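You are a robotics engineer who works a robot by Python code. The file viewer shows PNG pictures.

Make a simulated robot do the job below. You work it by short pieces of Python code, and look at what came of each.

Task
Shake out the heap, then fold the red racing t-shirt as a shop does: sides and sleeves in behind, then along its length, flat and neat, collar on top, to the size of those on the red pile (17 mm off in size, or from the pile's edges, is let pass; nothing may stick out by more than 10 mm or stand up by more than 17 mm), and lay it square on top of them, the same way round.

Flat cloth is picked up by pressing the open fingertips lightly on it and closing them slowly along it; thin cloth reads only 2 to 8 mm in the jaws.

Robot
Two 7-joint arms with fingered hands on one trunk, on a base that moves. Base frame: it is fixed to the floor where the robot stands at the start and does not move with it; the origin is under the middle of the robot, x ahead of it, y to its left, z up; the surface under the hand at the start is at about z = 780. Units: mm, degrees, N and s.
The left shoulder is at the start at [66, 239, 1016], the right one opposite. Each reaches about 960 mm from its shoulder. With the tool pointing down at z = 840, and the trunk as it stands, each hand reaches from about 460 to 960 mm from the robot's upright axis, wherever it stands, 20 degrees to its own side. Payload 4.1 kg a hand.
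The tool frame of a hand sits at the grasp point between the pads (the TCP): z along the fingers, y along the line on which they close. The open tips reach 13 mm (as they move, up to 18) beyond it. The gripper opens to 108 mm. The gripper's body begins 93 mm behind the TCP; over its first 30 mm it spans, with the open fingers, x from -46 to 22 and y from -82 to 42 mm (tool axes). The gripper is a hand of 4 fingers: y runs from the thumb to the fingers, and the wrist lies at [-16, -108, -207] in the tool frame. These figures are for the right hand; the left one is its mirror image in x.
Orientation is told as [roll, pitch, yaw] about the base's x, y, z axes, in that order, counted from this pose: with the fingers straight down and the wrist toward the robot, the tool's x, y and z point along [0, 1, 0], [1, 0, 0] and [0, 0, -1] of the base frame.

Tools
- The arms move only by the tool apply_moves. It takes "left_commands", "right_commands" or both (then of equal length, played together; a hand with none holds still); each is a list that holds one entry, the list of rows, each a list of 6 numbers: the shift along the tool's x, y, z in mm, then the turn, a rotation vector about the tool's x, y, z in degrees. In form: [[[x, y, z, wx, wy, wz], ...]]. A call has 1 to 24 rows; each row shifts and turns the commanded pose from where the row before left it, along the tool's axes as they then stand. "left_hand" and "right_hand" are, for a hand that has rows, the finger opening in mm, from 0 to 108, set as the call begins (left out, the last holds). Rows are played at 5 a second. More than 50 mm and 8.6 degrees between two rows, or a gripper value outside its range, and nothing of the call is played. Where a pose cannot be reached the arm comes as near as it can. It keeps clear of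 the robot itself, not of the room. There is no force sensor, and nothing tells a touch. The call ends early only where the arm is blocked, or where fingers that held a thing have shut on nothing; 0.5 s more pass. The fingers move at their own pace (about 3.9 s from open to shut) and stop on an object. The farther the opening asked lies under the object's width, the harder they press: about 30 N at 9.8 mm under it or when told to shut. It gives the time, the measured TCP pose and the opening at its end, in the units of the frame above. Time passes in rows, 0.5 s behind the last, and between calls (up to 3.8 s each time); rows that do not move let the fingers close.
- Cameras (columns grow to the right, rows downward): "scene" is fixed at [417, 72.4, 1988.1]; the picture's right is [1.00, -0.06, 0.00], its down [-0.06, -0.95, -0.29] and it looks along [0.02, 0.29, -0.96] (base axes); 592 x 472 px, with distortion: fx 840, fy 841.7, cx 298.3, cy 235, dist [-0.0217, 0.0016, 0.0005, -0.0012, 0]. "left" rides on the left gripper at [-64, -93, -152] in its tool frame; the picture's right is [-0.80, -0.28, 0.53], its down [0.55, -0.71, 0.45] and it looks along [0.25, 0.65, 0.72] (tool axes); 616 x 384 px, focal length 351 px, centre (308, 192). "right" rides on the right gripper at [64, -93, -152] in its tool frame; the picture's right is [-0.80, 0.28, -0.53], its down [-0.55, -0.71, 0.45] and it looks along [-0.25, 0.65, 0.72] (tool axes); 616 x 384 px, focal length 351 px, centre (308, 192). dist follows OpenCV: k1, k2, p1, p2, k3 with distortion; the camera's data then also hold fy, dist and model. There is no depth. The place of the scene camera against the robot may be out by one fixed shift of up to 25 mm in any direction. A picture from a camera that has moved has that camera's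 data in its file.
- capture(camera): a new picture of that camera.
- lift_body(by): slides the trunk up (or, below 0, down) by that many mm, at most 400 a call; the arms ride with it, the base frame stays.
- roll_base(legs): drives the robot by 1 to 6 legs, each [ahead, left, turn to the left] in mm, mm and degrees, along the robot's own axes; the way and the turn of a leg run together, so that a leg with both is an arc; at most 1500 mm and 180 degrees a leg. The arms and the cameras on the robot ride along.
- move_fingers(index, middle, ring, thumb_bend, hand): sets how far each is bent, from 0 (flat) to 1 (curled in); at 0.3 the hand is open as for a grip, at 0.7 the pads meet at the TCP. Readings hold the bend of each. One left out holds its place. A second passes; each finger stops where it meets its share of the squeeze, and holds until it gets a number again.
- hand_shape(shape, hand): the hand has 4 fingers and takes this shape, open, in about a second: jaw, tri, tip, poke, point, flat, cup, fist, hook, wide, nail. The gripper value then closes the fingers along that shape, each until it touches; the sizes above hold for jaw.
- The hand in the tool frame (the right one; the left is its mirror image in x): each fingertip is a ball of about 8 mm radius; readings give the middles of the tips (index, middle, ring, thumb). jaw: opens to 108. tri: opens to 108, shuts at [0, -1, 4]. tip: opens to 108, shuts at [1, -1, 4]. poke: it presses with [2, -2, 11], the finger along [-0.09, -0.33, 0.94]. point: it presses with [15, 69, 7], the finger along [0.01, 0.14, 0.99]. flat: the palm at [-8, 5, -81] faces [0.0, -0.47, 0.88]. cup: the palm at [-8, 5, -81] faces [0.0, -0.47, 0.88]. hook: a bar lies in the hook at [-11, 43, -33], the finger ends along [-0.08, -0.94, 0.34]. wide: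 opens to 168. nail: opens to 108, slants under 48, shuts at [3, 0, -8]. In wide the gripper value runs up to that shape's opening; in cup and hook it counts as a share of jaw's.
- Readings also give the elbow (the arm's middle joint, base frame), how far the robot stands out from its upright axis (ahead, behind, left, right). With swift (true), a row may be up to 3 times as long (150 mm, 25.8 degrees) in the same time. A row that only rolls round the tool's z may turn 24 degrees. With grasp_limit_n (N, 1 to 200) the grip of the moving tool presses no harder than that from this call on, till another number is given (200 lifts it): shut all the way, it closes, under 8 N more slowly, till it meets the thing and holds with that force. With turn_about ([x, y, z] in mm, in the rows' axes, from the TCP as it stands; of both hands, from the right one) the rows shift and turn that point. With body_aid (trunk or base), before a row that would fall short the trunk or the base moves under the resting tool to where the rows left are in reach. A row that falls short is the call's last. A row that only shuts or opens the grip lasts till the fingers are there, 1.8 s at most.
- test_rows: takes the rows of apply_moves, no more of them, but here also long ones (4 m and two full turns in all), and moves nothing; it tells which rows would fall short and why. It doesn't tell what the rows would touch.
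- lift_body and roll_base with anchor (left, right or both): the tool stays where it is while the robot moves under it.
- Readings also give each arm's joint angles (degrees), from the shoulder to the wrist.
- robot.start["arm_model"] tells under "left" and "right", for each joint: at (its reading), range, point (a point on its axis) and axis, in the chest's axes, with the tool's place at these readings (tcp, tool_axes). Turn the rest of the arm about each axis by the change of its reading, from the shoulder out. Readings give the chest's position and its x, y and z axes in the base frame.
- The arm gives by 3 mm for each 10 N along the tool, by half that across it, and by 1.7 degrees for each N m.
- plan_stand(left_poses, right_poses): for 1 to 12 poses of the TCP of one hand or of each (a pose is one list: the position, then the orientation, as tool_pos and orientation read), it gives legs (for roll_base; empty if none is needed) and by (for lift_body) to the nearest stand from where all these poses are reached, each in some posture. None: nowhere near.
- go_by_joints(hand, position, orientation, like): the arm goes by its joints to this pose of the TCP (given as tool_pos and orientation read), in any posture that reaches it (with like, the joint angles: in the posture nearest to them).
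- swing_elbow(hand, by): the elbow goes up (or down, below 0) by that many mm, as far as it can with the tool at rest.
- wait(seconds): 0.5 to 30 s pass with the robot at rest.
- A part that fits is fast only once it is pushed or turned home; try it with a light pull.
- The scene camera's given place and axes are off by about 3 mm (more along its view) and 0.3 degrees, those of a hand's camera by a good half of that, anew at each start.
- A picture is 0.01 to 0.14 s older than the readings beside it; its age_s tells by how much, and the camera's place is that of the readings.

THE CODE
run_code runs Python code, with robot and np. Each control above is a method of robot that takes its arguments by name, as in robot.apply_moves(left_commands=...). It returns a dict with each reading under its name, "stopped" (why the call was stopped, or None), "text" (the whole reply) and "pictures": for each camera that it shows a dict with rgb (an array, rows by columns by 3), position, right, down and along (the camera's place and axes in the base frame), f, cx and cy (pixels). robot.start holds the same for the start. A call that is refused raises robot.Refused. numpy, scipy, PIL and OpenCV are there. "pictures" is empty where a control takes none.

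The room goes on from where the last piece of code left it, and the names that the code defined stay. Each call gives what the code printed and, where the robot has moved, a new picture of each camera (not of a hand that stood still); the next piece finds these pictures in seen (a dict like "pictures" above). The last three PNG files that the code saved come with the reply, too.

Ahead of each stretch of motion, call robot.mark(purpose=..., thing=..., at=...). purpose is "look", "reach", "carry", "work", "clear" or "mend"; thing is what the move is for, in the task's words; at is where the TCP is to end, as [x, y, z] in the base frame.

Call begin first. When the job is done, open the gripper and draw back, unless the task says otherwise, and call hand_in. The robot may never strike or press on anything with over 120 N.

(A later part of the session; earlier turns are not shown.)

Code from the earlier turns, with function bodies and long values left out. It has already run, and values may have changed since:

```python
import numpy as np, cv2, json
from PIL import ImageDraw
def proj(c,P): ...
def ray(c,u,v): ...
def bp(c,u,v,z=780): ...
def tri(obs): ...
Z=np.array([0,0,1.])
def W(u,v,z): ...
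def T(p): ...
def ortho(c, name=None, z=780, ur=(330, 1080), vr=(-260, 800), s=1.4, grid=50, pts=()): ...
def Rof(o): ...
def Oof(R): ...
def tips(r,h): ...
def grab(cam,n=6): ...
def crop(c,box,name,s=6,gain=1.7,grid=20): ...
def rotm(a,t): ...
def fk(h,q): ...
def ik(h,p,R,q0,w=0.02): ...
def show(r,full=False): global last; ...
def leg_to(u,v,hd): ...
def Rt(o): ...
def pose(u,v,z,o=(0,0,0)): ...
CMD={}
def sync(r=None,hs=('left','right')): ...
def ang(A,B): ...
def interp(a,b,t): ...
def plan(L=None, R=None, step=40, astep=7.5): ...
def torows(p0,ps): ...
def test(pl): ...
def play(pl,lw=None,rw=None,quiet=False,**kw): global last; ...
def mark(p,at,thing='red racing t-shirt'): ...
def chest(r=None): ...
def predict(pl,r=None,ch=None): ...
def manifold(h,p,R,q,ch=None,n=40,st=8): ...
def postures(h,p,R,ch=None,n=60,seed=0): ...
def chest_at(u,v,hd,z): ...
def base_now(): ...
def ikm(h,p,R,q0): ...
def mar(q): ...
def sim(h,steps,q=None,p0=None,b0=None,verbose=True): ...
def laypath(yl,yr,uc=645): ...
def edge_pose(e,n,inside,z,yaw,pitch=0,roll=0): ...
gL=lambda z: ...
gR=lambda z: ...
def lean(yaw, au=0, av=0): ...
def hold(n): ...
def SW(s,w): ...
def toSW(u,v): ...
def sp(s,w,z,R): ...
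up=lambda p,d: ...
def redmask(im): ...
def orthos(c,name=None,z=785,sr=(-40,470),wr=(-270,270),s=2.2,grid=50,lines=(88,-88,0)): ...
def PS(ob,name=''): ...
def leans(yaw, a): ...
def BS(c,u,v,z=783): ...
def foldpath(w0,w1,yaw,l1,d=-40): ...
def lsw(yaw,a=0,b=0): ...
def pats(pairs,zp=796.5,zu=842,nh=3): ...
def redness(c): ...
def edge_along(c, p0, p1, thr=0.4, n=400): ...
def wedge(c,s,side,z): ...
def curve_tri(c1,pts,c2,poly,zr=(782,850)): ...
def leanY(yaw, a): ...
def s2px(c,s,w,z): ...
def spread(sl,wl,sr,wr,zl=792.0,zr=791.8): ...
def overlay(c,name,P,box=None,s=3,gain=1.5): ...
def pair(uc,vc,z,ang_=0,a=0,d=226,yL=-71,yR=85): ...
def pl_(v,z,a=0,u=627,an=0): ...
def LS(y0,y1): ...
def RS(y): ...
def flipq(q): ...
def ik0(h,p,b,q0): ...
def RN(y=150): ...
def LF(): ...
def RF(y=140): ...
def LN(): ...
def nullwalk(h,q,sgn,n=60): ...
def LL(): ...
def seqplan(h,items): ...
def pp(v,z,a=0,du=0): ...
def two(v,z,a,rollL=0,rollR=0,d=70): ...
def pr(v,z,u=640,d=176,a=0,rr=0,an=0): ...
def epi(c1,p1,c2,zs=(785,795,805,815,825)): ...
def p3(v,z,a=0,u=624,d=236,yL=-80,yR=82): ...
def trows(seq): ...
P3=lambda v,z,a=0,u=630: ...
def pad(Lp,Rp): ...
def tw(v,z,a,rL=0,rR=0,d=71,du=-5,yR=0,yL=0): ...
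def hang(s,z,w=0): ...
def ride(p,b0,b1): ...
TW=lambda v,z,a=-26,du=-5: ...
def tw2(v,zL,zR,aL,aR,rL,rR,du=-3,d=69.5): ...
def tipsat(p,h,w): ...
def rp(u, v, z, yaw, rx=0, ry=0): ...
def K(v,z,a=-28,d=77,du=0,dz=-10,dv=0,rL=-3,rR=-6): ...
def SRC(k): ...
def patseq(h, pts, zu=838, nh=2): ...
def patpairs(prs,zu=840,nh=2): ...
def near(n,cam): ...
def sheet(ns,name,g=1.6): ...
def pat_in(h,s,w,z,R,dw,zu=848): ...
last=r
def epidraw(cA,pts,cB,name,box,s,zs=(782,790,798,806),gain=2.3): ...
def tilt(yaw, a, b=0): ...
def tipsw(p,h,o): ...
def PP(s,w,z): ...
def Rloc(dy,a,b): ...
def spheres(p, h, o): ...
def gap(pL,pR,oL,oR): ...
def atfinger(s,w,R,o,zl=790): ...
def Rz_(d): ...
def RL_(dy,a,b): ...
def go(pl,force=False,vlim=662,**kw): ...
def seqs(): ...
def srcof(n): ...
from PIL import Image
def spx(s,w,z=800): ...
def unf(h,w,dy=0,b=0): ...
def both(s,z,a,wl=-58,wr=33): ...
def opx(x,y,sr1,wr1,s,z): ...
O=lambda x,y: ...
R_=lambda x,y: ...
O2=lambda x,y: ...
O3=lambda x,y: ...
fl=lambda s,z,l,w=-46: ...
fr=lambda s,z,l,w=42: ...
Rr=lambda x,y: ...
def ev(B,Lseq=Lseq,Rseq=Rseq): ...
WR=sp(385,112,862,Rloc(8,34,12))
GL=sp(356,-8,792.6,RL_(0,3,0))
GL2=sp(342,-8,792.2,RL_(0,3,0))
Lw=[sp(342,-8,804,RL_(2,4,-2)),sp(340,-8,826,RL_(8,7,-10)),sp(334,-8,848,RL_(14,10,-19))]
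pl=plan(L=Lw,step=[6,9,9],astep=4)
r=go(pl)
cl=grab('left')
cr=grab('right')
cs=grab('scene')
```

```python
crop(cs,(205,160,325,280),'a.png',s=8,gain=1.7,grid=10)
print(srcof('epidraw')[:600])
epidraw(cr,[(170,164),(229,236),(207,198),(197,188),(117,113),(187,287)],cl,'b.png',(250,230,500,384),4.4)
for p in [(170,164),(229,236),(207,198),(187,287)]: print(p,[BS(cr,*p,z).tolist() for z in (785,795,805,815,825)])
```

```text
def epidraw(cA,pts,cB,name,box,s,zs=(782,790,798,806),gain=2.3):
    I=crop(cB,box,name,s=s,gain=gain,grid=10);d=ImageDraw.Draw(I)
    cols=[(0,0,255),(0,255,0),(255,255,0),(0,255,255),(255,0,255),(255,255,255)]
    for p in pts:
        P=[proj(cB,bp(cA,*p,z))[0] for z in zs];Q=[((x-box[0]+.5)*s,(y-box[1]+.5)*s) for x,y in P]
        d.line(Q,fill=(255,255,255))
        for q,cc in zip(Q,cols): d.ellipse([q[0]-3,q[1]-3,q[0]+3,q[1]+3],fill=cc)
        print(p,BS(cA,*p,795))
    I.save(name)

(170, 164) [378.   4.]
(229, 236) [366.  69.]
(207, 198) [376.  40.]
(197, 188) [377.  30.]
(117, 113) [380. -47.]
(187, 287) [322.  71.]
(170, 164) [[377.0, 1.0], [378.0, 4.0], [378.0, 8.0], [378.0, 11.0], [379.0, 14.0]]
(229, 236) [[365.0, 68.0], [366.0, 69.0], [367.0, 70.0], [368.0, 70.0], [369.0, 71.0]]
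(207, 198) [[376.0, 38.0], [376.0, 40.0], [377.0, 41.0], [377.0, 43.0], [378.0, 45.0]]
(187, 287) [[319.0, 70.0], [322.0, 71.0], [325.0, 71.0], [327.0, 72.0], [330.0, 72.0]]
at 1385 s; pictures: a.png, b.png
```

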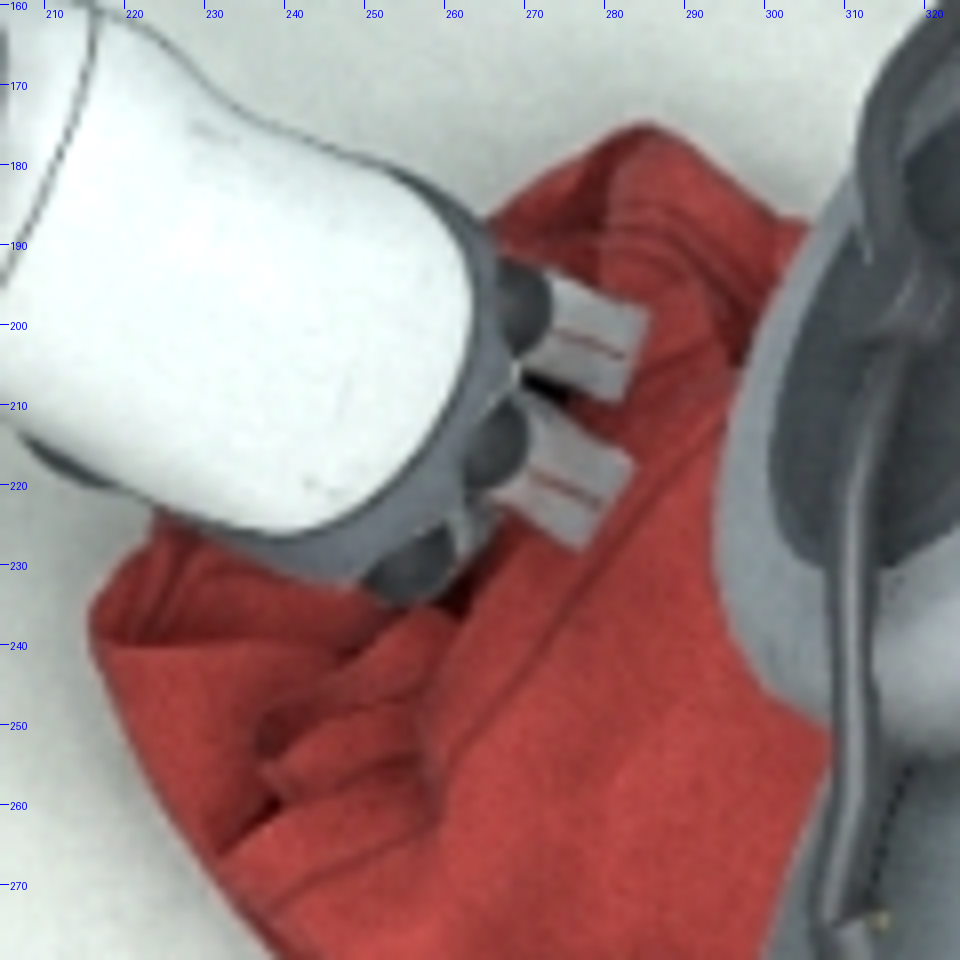

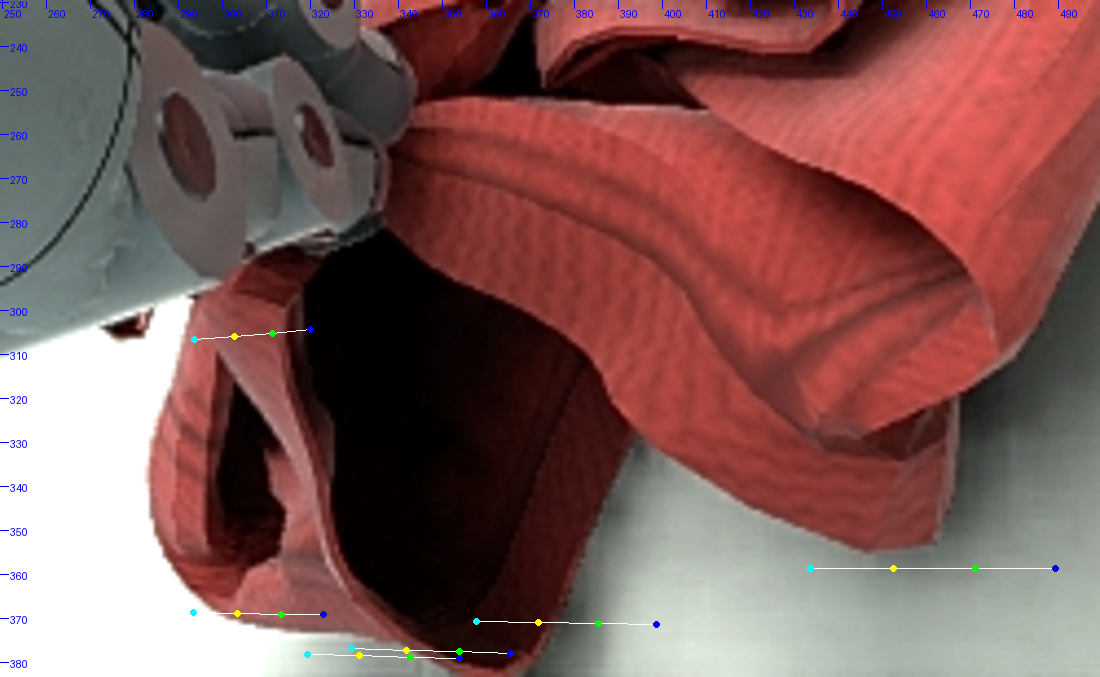

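```python
Lw=[sp(328,-4,870,RL_(14,10,-21)),sp(318,0,890,RL_(14,10,-23))]
mark('work',Lw[-1])
pl=plan(L=Lw,step=9,astep=4);predict(pl)
r=go(pl)
cl=grab('left');cr=grab('right');cs=grab('scene')
crop(cr,(40,100,340,384),'a.png',s=3.4,gain=1.7);crop(cl,(230,130,520,384),'b.png',s=3.4,gain=1.9)
crop(cs,(205,160,325,280),'c.png',s=7,gain=1.7,grid=10)
```

```text
left q [ 57.  57. -82. 137.  21. -41.  24.] elbow [ 179.  598. 1088.] vmax 600.0 zmin 1077.0 err 0.0
t=1386.2 stopped=None
 left: uvz=[524.9 253.6 889. ] rpy_t=[ 23.2 -10.3 -55.6] w=0.0 q=[57.9, 57.4, -82.9, 137.4, 20.9, -41.6, 25.6] el=[ 179.  598. 1091.]
 right: uvz=[605.9 358.  861.2] rpy_t=[ 14.3  33.  127.5] w=65.9 q=[99.4, 4.9, -126.3, 38.9, -29.3, 71.4, 123.3] el=[ 561.  104. 1203.]
 base uv=[102. -11.] hd=28.2 chest z=1170.1
 err {'left': [-1.0, -0.1, -1.0]}
at 1387 s; pictures: scene, left, a.png, b.png, c.png
```

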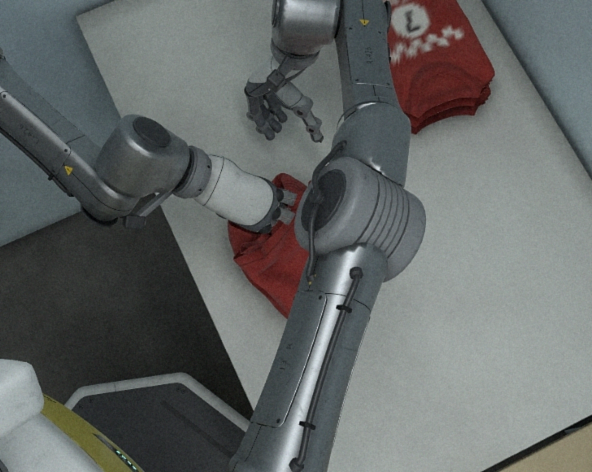

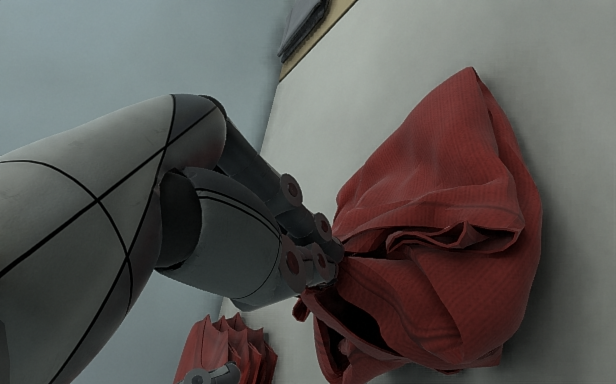

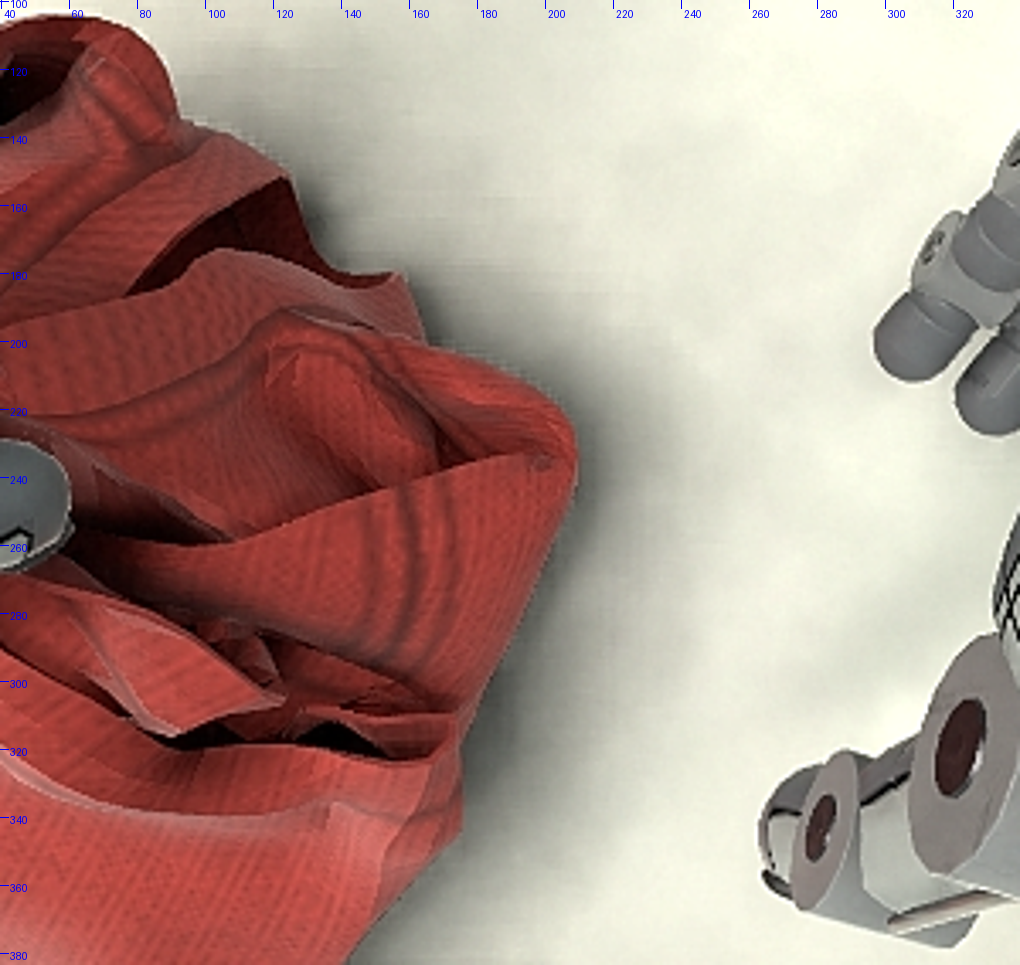

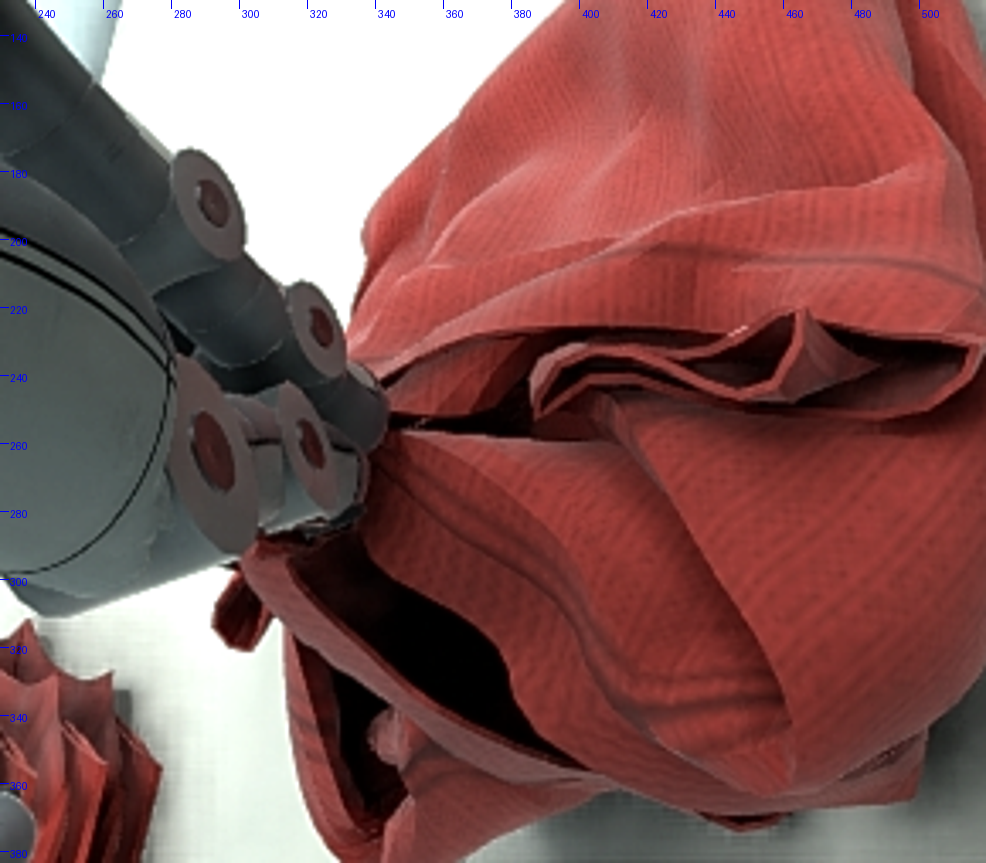

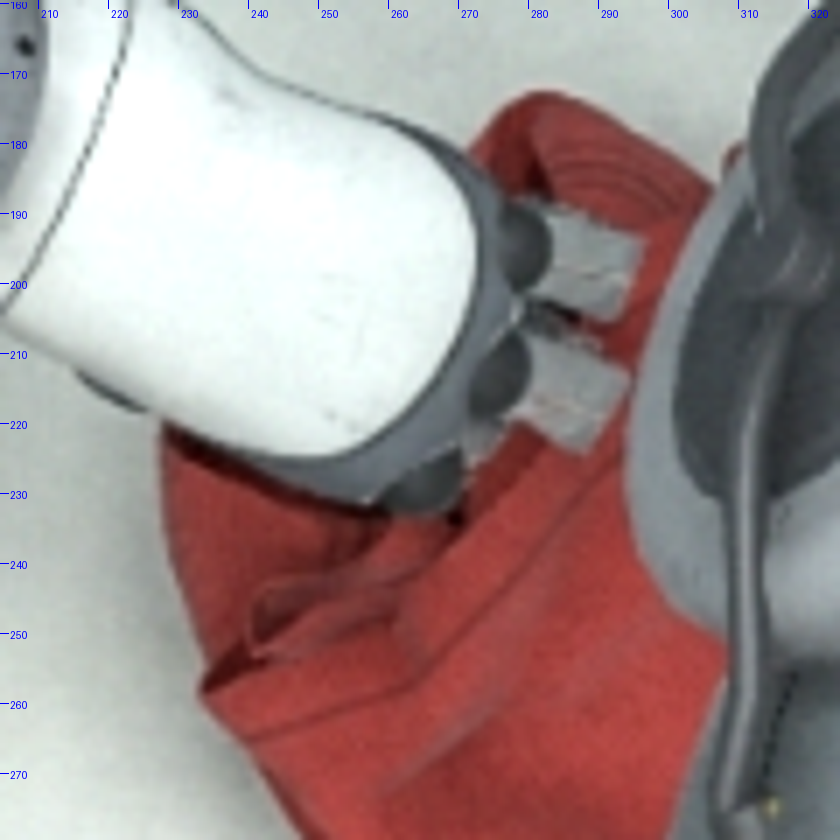

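```python
PS([(cs,282,173),(cr,208,230)],'far shoulder corner')
PS([(cs,311,180),(cr,174,315),(cl,300,318)],'far hem corner')
PS([(cs,233,258),(cl,519,230)],'near hem corner')
epidraw(cr,[(208,230),(185,208),(164,200),(155,180),(135,180),(124,152)],cl,'b.png',(280,280,540,384),4.4,zs=(785,795,805,815))
for p in [(208,230),(185,208),(164,200),(155,180),(135,180),(124,152)]: print(p,[BS(cr,*p,z).tolist() for z in (785,795,805,815,825)])
Image.fromarray(np.uint8(np.clip(cl['rgb'][250:384,280:560]*2.4,0,255))).resize((1120,536),Image.BICUBIC).save('a.png')
```

```text
far shoulder corner [363.   61.9] [567.1 318.2 836.1] [[-1.9, 0.1], [0.3, 4.8]]
far hem corner [319.4  79.5] [599.4 284.1 848.3] [[-1.0, 1.0], [-0.3, 4.3], [-0.5, 2.3]]
near hem corner [322.4 -79.5] [450.3 228.8 835.3] [[-0.5, 1.3], [-4.0, 2.9]]
(208, 230) [360.  55.]
(185, 208) [361.  33.]
(164, 200) [356.  19.]
(155, 180) [363.   5.]
(135, 180) [354.  -5.]
(124, 152) [363. -24.]
(208, 230) [[359.0, 54.0], [360.0, 55.0], [361.0, 56.0], [362.0, 57.0], [364.0, 59.0]]
(185, 208) [[360.0, 31.0], [361.0, 33.0], [362.0, 35.0], [364.0, 37.0], [365.0, 39.0]]
(164, 200) [[355.0, 16.0], [356.0, 19.0], [358.0, 21.0], [359.0, 24.0], [360.0, 26.0]]
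(155, 180) [[361.0, 1.0], [363.0, 5.0], [364.0, 8.0], [365.0, 11.0], [366.0, 14.0]]
(135, 180) [[352.0, -9.0], [354.0, -5.0], [355.0, -2.0], [357.0, 2.0], [358.0, 5.0]]
(124, 152) [[362.0, -29.0], [363.0, -24.0], [364.0, -20.0], [365.0, -16.0], [366.0, -11.0]]
at 1387 s; pictures: b.png, a.png
```

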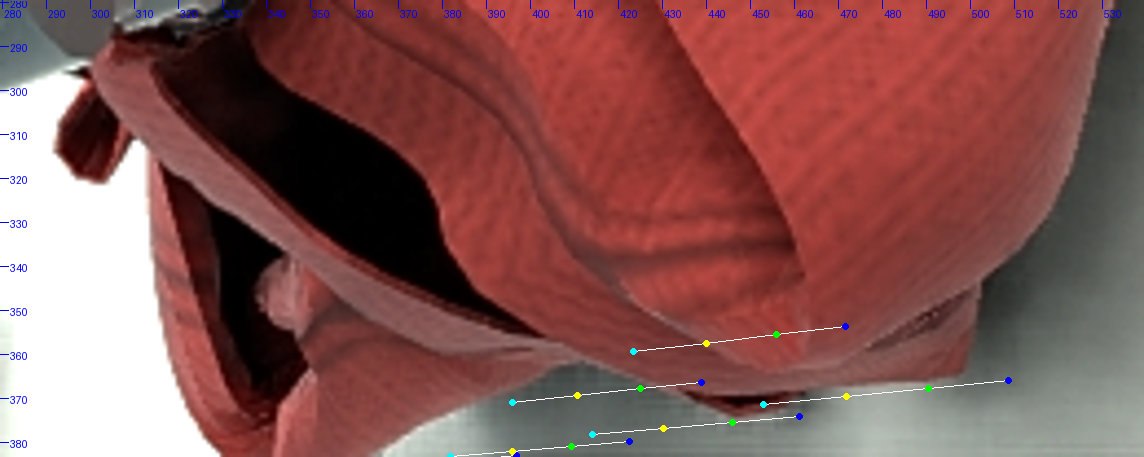

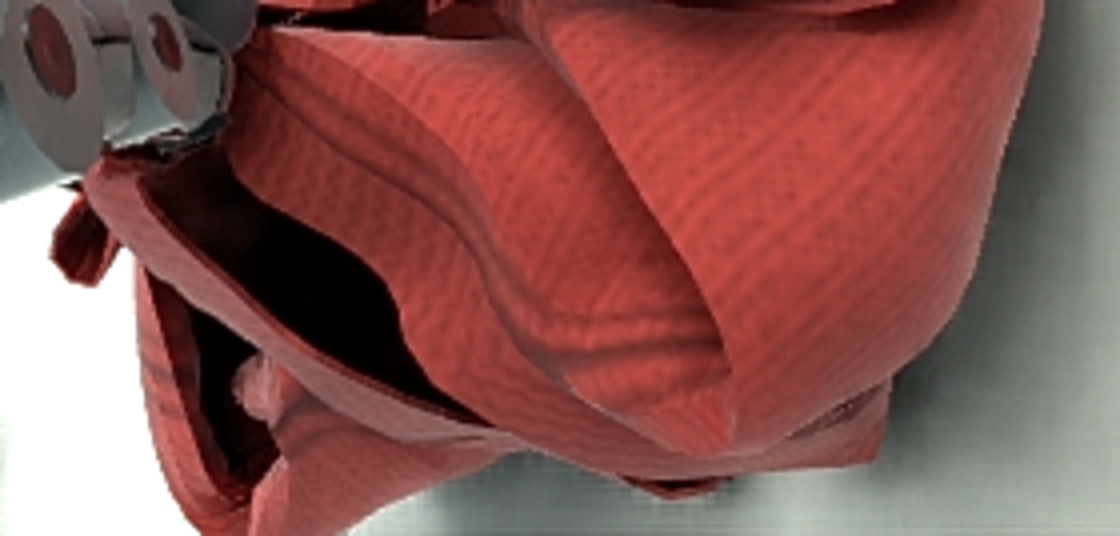

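```python
RRs=Rloc(10,44,10);o=104
E0=atfinger(396,57,RRs,o,792);E1=atfinger(362,54,RRs,o,792);E2=atfinger(343,50,RRs,o,794)
for e in (E0,E1,E2): print(toSW(*T(e[0])[:2]).round(0),e[0][2].round(1),tipsw(e,'right',o),gap(CMD['left'],e,0,o))
print(tipsw(E2,'right',0))
A,ra=spheres(E1,'right',o);print((A[:,2]-ra).min())
pl=plan(R=[sp(372,85,850,Rloc(9,40,11)),E0],step=12,astep=4);predict(pl)
print([gap(CMD['left'],e,0,o)[0] for e in pl['right']])
print(robot.test_rows(right_commands=[torows(CMD['right'],pl['right']+[E1,E2])])['text'][:300])
```

```text
[356.  62.] 837.9 [[392.0, 39.0, 796.2], [396.0, 57.0, 792.3], [402.0, 75.0, 792.0], [315.0, 83.0, 875.7]] (15, 30, 33)
[322.  59.] 837.9 [[358.0, 36.0, 796.2], [362.0, 54.0, 792.3], [368.0, 72.0, 792.0], [281.0, 80.0, 875.7]] (4, 28, 33)
[303.  55.] 839.9 [[339.0, 32.0, 798.2], [343.0, 50.0, 794.3], [349.0, 68.0, 794.0], [262.0, 76.0, 877.7]] (-5, 28, 33)
[[304.0, 44.0, 833.2], [307.0, 63.0, 829.9], [313.0, 80.0, 829.6], [295.0, 56.0, 844.1]]
779.15790844026
right q [ 104.    4. -130.   53.  -36.   66.  132.] elbow [ 553.  113. 1230.] vmax 113.0 zmin 1204.0 err 0.0
[69, 58, 46, 36, 25, 15]
every row is in reach
right fingertips at the last pose, as now bent (base frame): [[413.0, 464.0, 810.0], [424.0, 479.0, 807.0], [432.0, 495.0, 805.0], [474.0, 447.0, 865.0]]
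at 1387 s; pictures: scene
```

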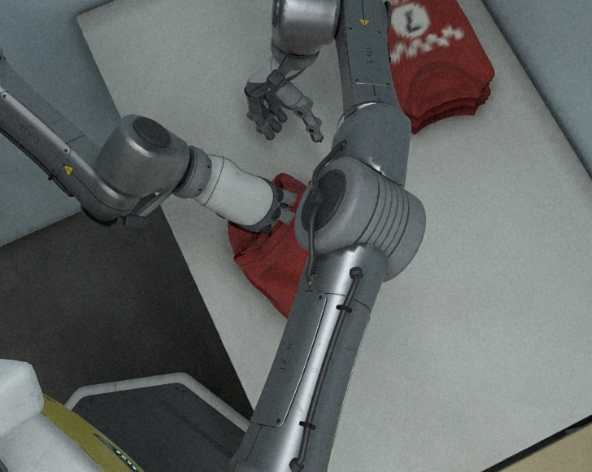

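```python
for lr,ly,la in [(-23,14,10),(-31,14,10),(-31,20,4),(-34,14,4)]:
    Lp_=sp(318,-2,890,RL_(ly,la,lr))
    q,res=sim('left',[(Lp_,None)],verbose=False);print('L',(lr,ly,la),q.round(0),res)
    for dy,a,b,o in [(10,42,14,100),(4,42,16,100),(10,42,18,100)]:
        RRs=Rloc(dy,a,b);E2=atfinger(343,49,RRs,o,794);E1=atfinger(362,53,RRs,o,793)
        A,ra=spheres(E1,'right',o)
        print('   ',(dy,a,b),toSW(*T(E2[0])[:2]).round(0),E2[0][2].round(0),gap(Lp_,E2,0,o),gap(Lp_,E1,0,o)[0],(A[:,2]-ra).min().round(1),tipsw(E2,'right',o)[::3])
```

```text
L (-23, 14, 10) [ 58.  58. -83. 136.  21. -40.  25.] [(np.float64(0.0003179114844701414), np.float64(596.8178125629266), np.float64(7.577397697003818))]
    (10, 42, 14) [303.  56.] 838.0 (11, 28, 33) 18 780.1 [[339.0, 31.0, 800.6], [262.0, 78.0, 872.5]]
    (4, 42, 16) [303.  54.] 839.0 (19, 28, 33) 26 780.1 [[341.0, 31.0, 801.9], [260.0, 73.0, 872.5]]
    (10, 42, 18) [304.  59.] 840.0 (27, 28, 33) 34 780.2 [[339.0, 31.0, 803.2], [264.0, 84.0, 872.5]]
L (-31, 14, 10) [ 53.  56. -82. 137.  10. -44.  24.] [(np.float64(0.002158790047165369), np.float64(591.8553562904557), np.float64(6.56132410016653))]
    (10, 42, 14) [303.  56.] 838.0 (27, 28, 33) 34 780.1 [[339.0, 31.0, 800.6], [262.0, 78.0, 872.5]]
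    (4, 42, 16) [303.  54.] 839.0 (35, 28, 33) 33 780.1 [[341.0, 31.0, 801.9], [260.0, 73.0, 872.5]]
    (10, 42, 18) [304.  59.] 840.0 (42, 14, 23) 41 780.2 [[339.0, 31.0, 803.2], [264.0, 84.0, 872.5]]
L (-31, 20, 4) [ 57.  51. -84. 139.  11. -61.  31.] [(np.float64(0.004147062776613439), np.float64(578.5139901625981), np.float64(4.76221864376808))]
    (10, 42, 14) [303.  56.] 838.0 (26, 28, 33) 34 780.1 [[339.0, 31.0, 800.6], [262.0, 78.0, 872.5]]
    (4, 42, 16) [303.  54.] 839.0 (34, 28, 33) 33 780.1 [[341.0, 31.0, 801.9], [260.0, 73.0, 872.5]]
    (10, 42, 18) [304.  59.] 840.0 (42, 28, 33) 41 780.2 [[339.0, 31.0, 803.2], [264.0, 84.0, 872.5]]
L (-34, 14, 4) [ 56.  53. -85. 139.   9. -55.  25.] [(np.float64(0.00325135065585337), np.float64(584.0919135072218), np.float64(5.119436129644953))]
    (10, 42, 14) [303.  56.] 838.0 (32, 28, 33) 34 780.1 [[339.0, 31.0, 800.6], [262.0, 78.0, 872.5]]
    (4, 42, 16) [303.  54.] 839.0 (36, 14, 23) 33 780.1 [[341.0, 31.0, 801.9], [260.0, 73.0, 872.5]]
    (10, 42, 18) [304.  59.] 840.0 (42, 14, 23) 41 780.2 [[339.0, 31.0, 803.2], [264.0, 84.0, 872.5]]
at 1387 s; pictures: none, as the robot has not moved
```

```python
RRs=Rloc(8,42,13);o=100
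LH=sp(318,-1,891,RL_(14,10,-30))
E0=atfinger(390,57,RRs,o,795);E1=atfinger(362,53,RRs,o,795);E2=atfinger(343,49,RRs,o,795.5)
mid=sp(372,86,852,Rloc(8,39,13))
pl=plan(L=[sp(318,-1,891,RL_(14,10,-28)),LH],R=[mid,E0],step=12,astep=3)
predict(pl);print([gap(a,b,0,o)[0] for a,b in zip(pl['left'],pl['right'])],gap(LH,E2,0,o))
mark('reach',E2)
r=go(pl,rw=o)
cl=grab('left');cr=grab('right');cs=grab('scene')
print(np.round([[*toSW(*T(x)[:2]),x[2]] for x in tips(r,'right')],1).tolist())
crop(cr,(60,90,400,384),'a.png',s=3.3,gain=1.8)
```

```text
left q [ 54.  56. -82. 138.  11. -45.  24.] elbow [ 173.  595. 1069.] vmax 598.0 zmin 1069.0 err 0.0
right q [ 102.    6. -129.   53.  -34.   67.  131.] elbow [ 564.  103. 1224.] vmax 110.0 zmin 1201.0 err 0.0
[71, 64, 56, 49, 40, 32] (20, 28, 33)
t=1388.3 stopped=None
 left: uvz=[524.1 253.  890.1] rpy_t=[ 30.6 -10.1 -57. ] w=0.0 q=[54.1, 56.0, -82.4, 138.6, 10.9, -45.7, 24.5] el=[ 173.  593. 1067.]
 right: uvz=[571.5 306.1 838. ] rpy_t=[ 17.2  40.6 130.9] w=101.5 q=[100.2, 8.0, -122.5, 53.3, -41.7, 69.0, 133.9] el=[ 572.   92. 1216.]
 base uv=[102. -11.] hd=28.2 chest z=1169.5
 err {'left': [-0.8, -0.4, -0.9], 'right': [-0.4, -0.1, -1.1]}
[[387.3, 37.4, 800.0], [390.3, 56.1, 796.0], [394.9, 73.7, 793.4], [307.1, 82.1, 872.2]]
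at 1389 s; pictures: scene, right, left, a.png
```

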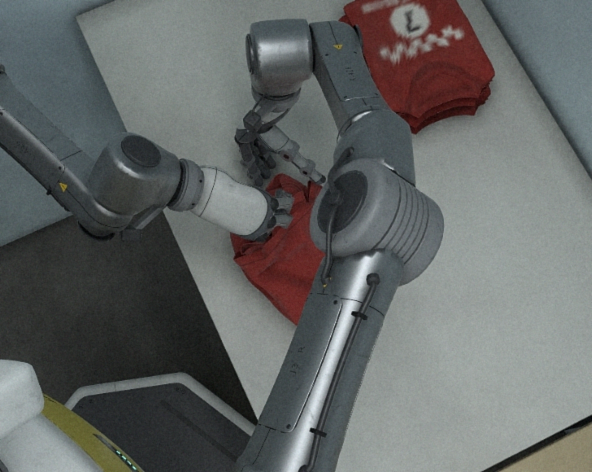

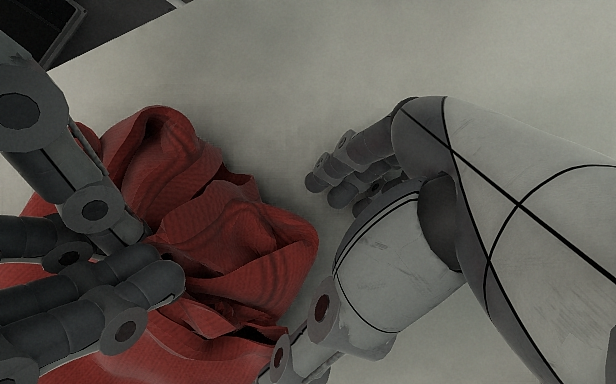

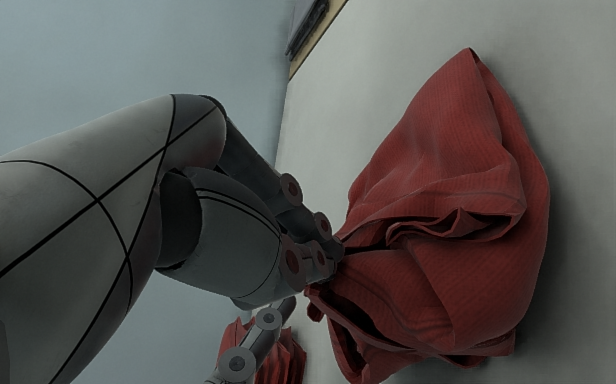

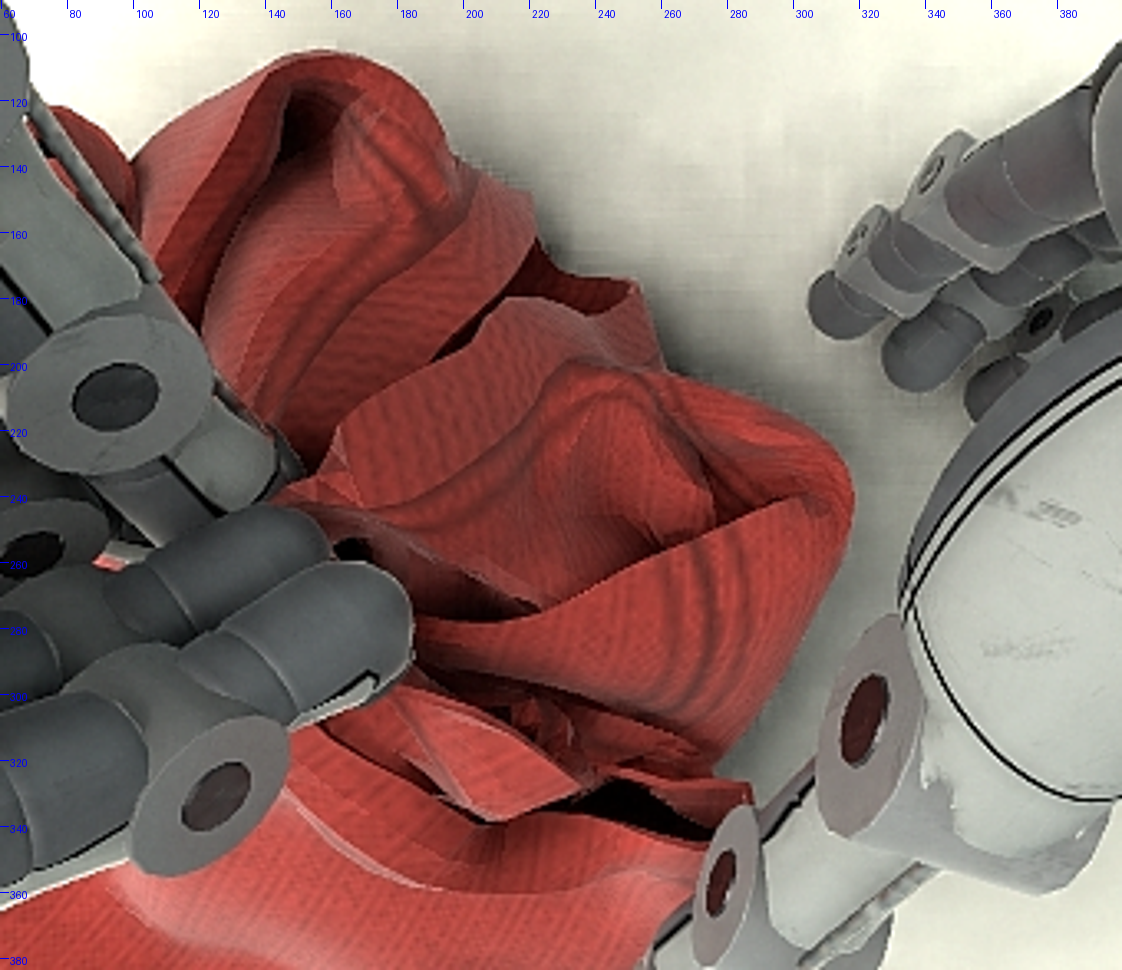

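```python
for nm,p in [('corner',(317,234)),('edge',(290,212)),('edge2',(262,202)),('band',(252,174)),('hem far',(287,326)),('hem top',(240,335)),('back hem',(210,338))]:
    print(nm,[BS(cr,*p,z).tolist() for z in (795,805,815,825,835,850)])
prj=lambda s,w,z:proj(cr,PP(s,w,z))[0].round(0).tolist()
I=crop(cr,(150,120,400,384),'a.png',s=4,gain=1.8);d=ImageDraw.Draw(I)
for e in (E1,E2):
    for t in tipsw(e,'right',o)+[[*toSW(*T(e[0])[:2]),e[0][2]]]:
        x,y=prj(*t);x=(x-150)*4;y=(y-120)*4;d.ellipse([x-5,y-5,x+5,y+5],outline=(0,255,0) if e is E2 else (0,200,255))
I.save('a.png')
```

```text
corner [[364.0, 62.0], [365.0, 60.0], [366.0, 59.0], [366.0, 58.0], [367.0, 57.0], [368.0, 55.0]]
edge [[363.0, 39.0], [364.0, 39.0], [364.0, 38.0], [365.0, 38.0], [366.0, 38.0], [367.0, 38.0]]
edge2 [[356.0, 21.0], [357.0, 22.0], [358.0, 22.0], [359.0, 23.0], [360.0, 23.0], [361.0, 24.0]]
band [[365.0, 4.0], [365.0, 5.0], [366.0, 7.0], [367.0, 8.0], [367.0, 9.0], [368.0, 11.0]]
hem far [[307.0, 88.0], [310.0, 85.0], [313.0, 83.0], [316.0, 81.0], [320.0, 78.0], [324.0, 75.0]]
hem top [[282.0, 69.0], [286.0, 67.0], [291.0, 66.0], [295.0, 64.0], [299.0, 63.0], [305.0, 60.0]]
back hem [[268.0, 56.0], [273.0, 55.0], [278.0, 54.0], [282.0, 53.0], [287.0, 52.0], [295.0, 50.0]]
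at 1389 s; pictures: a.png
```

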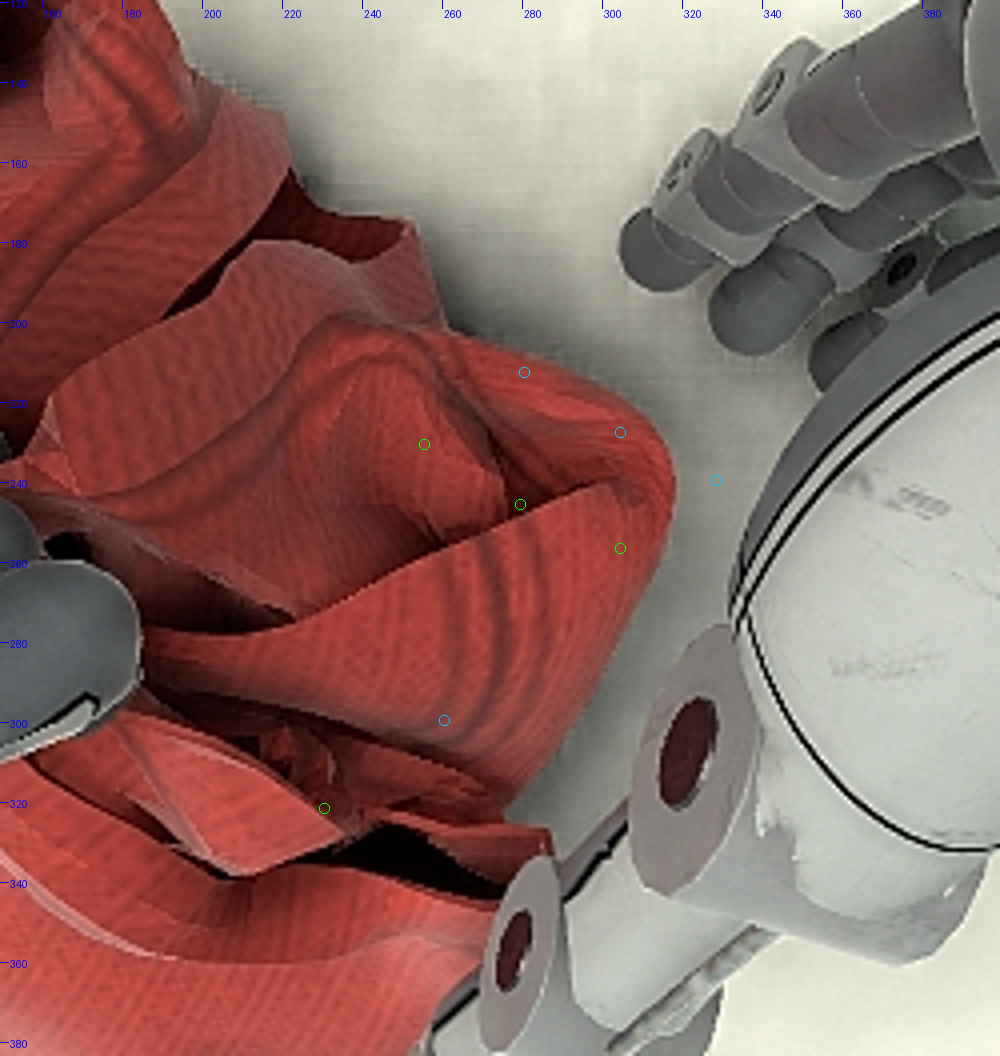

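```python
E1=atfinger(362,55,RRs,o,795.5);E2=atfinger(343,51,RRs,o,796)
print(toSW(*T(E2[0])[:2]),E2[0][2],gap(CMD['left'],E2,0,o))
mark('reach',E2)
r=go(plan(R=[E1,E2],step=6))
cl=grab('left');cr=grab('right');cs=grab('scene')
crop(cr,(100,110,420,384),'a.png',s=3.4,gain=1.9)
```

```text
[303.  56.] 840.1 (22, 28, 33)
t=1391.6 stopped=None
 left: uvz=[524.  252.9 890. ] rpy_t=[ 30.6 -10.1 -57. ] w=0.0 q=[54.0, 56.1, -82.4, 138.6, 10.9, -45.7, 24.5] el=[ 173.  593. 1067.]
 right: uvz=[583.2 260.5 838.9] rpy_t=[ 17.2  40.5 130.9] w=101.5 q=[101.3, 15.0, -122.9, 64.1, -44.4, 64.5, 135.6] el=[ 597.   58. 1238.]
 base uv=[102. -11.] hd=28.2 chest z=1169.5
 err {'right': [-0.3, 0.2, -1.2]}
at 1396 s; pictures: scene, right, a.png
```

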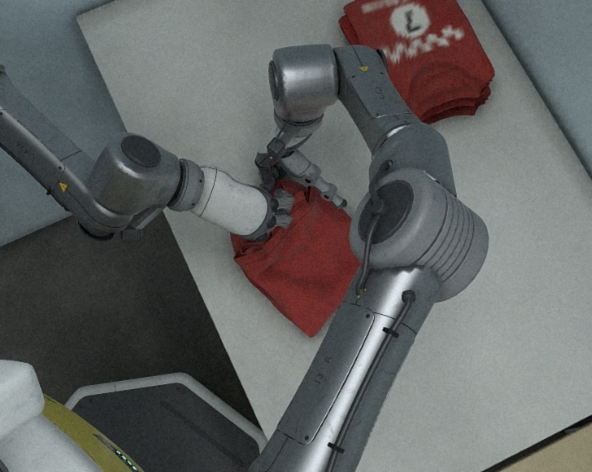

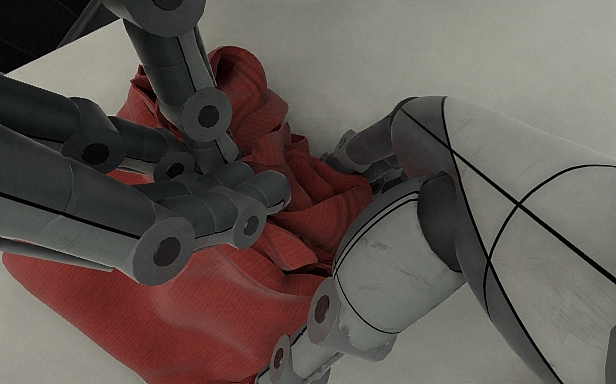

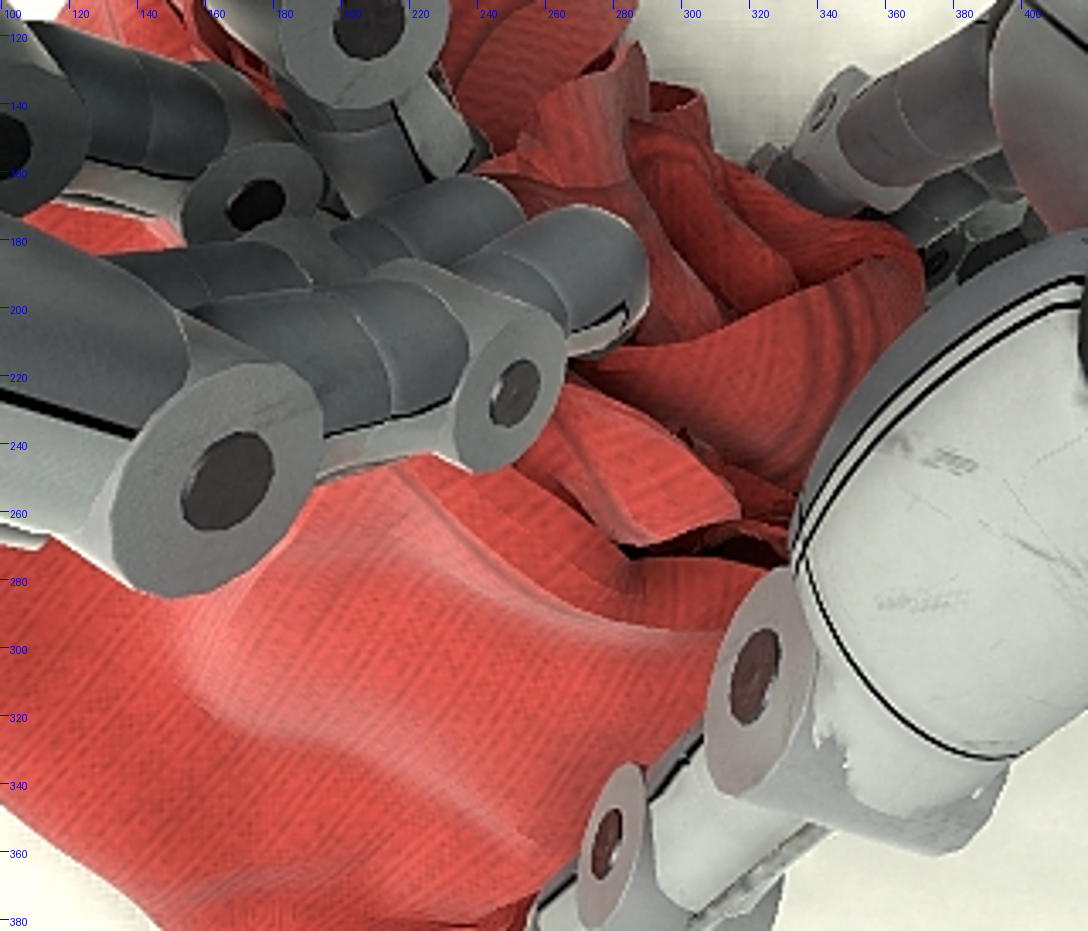

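```python
E3=sp(299,57,838,Rloc(8,51,13))
Rw=[E2]*4+[interp(E2,E3,f) for f in np.linspace(0,1,7)[1:]]+[E3]*11
predict({'right':Rw});print(gap(CMD['left'],E3,0,40),[ (spheres(p,'right',oo)[0][:,2]-spheres(p,'right',oo)[1]).min().round(0) for p,oo in zip(Rw[3:11],np.linspace(85,45,8))])
mark('reach',E3)
r=go({'right':Rw},rw=0)
cl=grab('left');cr=grab('right');cs=grab('scene')
crop(cr,(100,110,420,384),'a.png',s=3.4,gain=1.9);crop(cl,(250,130,570,384),'b.png',s=3.2,gain=2)
print(last['right_fingertips'])
```

```text
right q [ 102.    9. -127.   57.  -45.   72.  136.] elbow [ 575.   90. 1226.] vmax 90.0 zmin 1226.0 err 0.0
(21, 28, 33) [np.float64(788.0), np.float64(789.0), np.float64(789.0), np.float64(790.0), np.float64(792.0), np.float64(793.0), np.float64(794.0), np.float64(796.0)]
t=1404.5 stopped=None
 left: uvz=[524. 253. 890.] rpy_t=[ 30.6 -10.1 -57. ] w=0.0 q=[53.9, 56.0, -82.5, 138.5, 10.8, -45.6, 24.5] el=[ 173.  593. 1067.]
 right: uvz=[585.9 257.2 837.8] rpy_t=[ 20.1  49.  135. ] w=0.0 q=[100.6, 10.0, -123.2, 58.1, -48.7, 72.6, 137.5] el=[ 579.   83. 1224.]
 base uv=[102. -11.] hd=28.2 chest z=1170.5
 err {'right': [0.0, 0.4, -0.2]}
[[9.4, 2.5, 5.8], [-11.3, 5.1, 5.6], [-26.7, 1.0, 0.8], [0.0, -14.0, 3.7]]
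at 1404 s; pictures: scene, right, a.png, b.png
```

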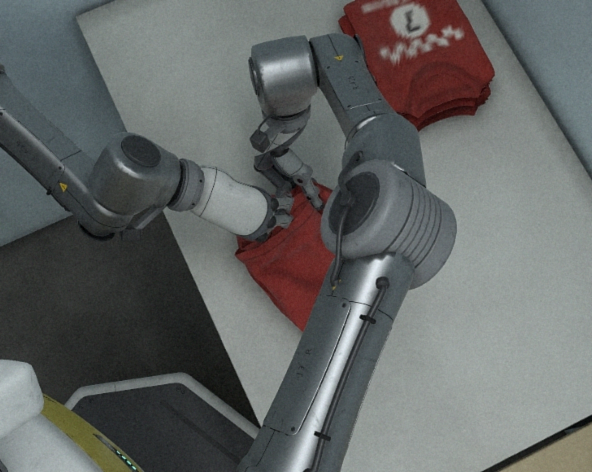

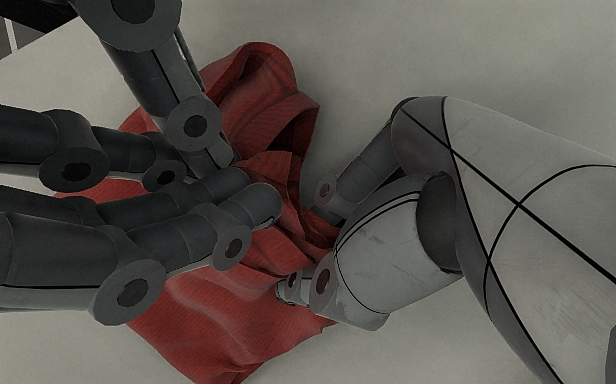

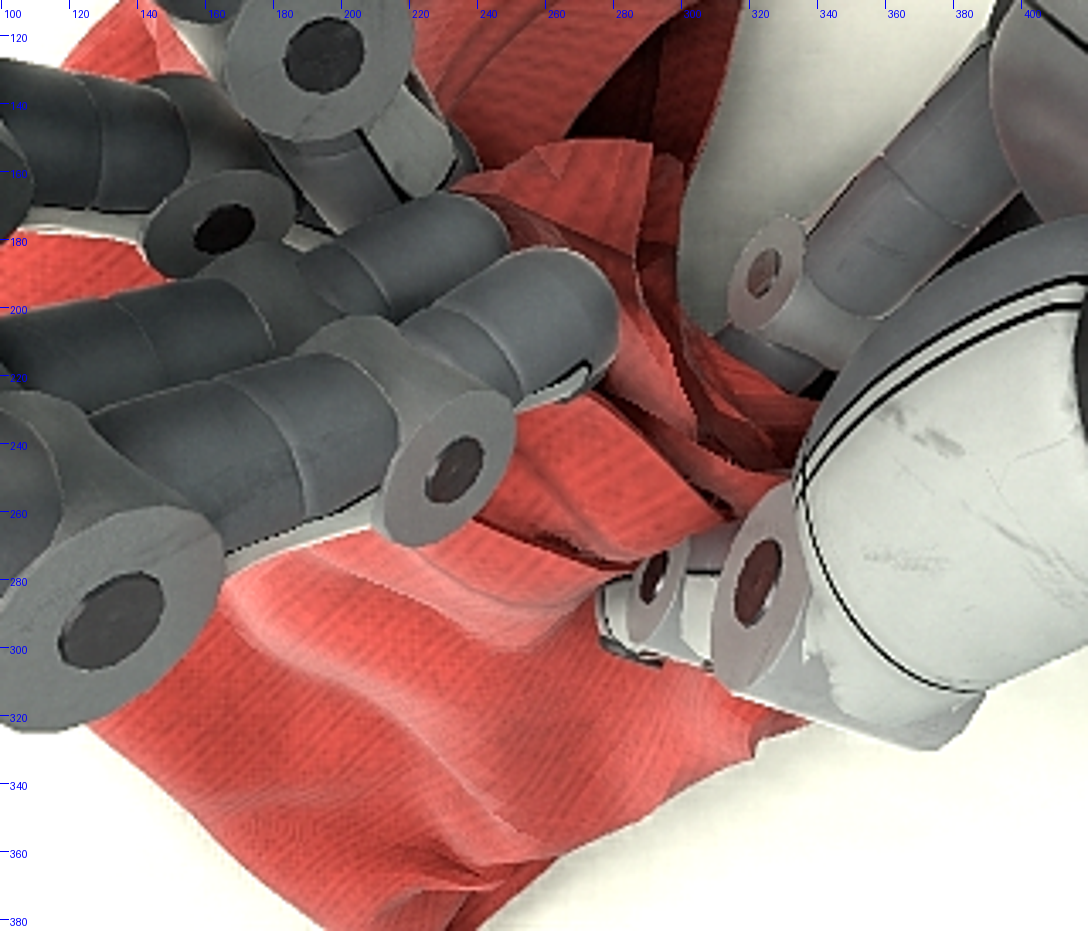

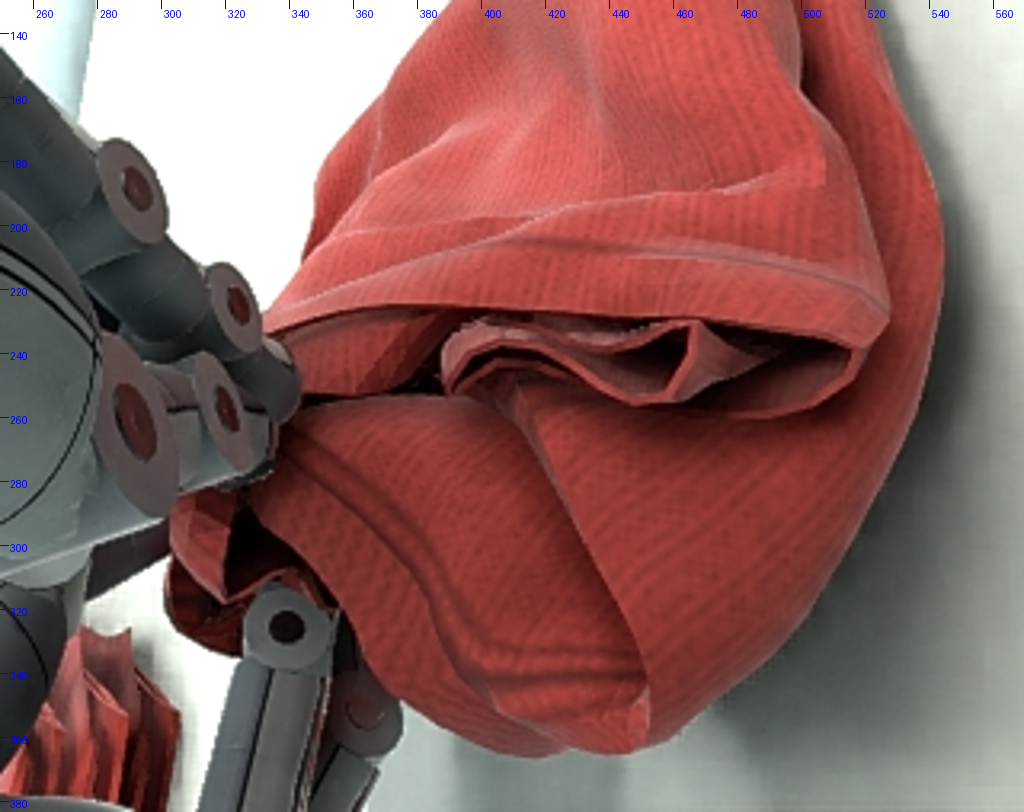

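```python
Lw=[sp(324,-10,882,RL_(14,12,-29)),sp(332,-18,868,RL_(12,16,-26))]
Rw=[sp(298,56,858,Rloc(6,47,16)),sp(293,54,886,Rloc(4,42,20))]
pl=plan(L=Lw,R=Rw,step=7,astep=3);predict(pl);print([gap(a,b,0,0)[0] for a,b in zip(pl['left'],pl['right'])])
mark('work',Rw[-1])
r=go(pl)
cl=grab('left');cr=grab('right');cs=grab('scene')
crop(cr,(40,60,420,384),'a.png',s=2.8,gain=1.8);crop(cl,(230,100,570,384),'b.png',s=3,gain=2)
```

```text
left q [ 48.  61. -82. 135.  11. -29.  22.] elbow [ 128.  603. 1064.] vmax 603.0 zmin 1062.0 err 0.0
right q [ 100.   18. -118.   60.  -42.   76.  135.] elbow [ 611.   44. 1238.] vmax 80.0 zmin 1222.0 err 0.0
[24, 29, 27, 20, 15, 12, 12, 15]
t=1406.6 stopped=None
 left: uvz=[504.1 259.  869.1] rpy_t=[ 27.7 -15.6 -61.7] w=0.0 q=[48.3, 60.9, -81.7, 136.1, 10.4, -30.0, 21.3] el=[ 128.  602. 1063.]
 right: uvz=[583.4 250.7 884.4] rpy_t=[ 25.9  39.3 132.3] w=0.0 q=[100.5, 18.3, -117.9, 61.7, -42.5, 74.7, 136.1] el=[ 609.   42. 1242.]
 base uv=[102. -11.] hd=28.2 chest z=1170.5
 err {'left': [0.1, -1.2, 1.1], 'right': [-1.9, 0.5, -1.6]}
at 1407 s; pictures: scene, right, left, a.png, b.png
```

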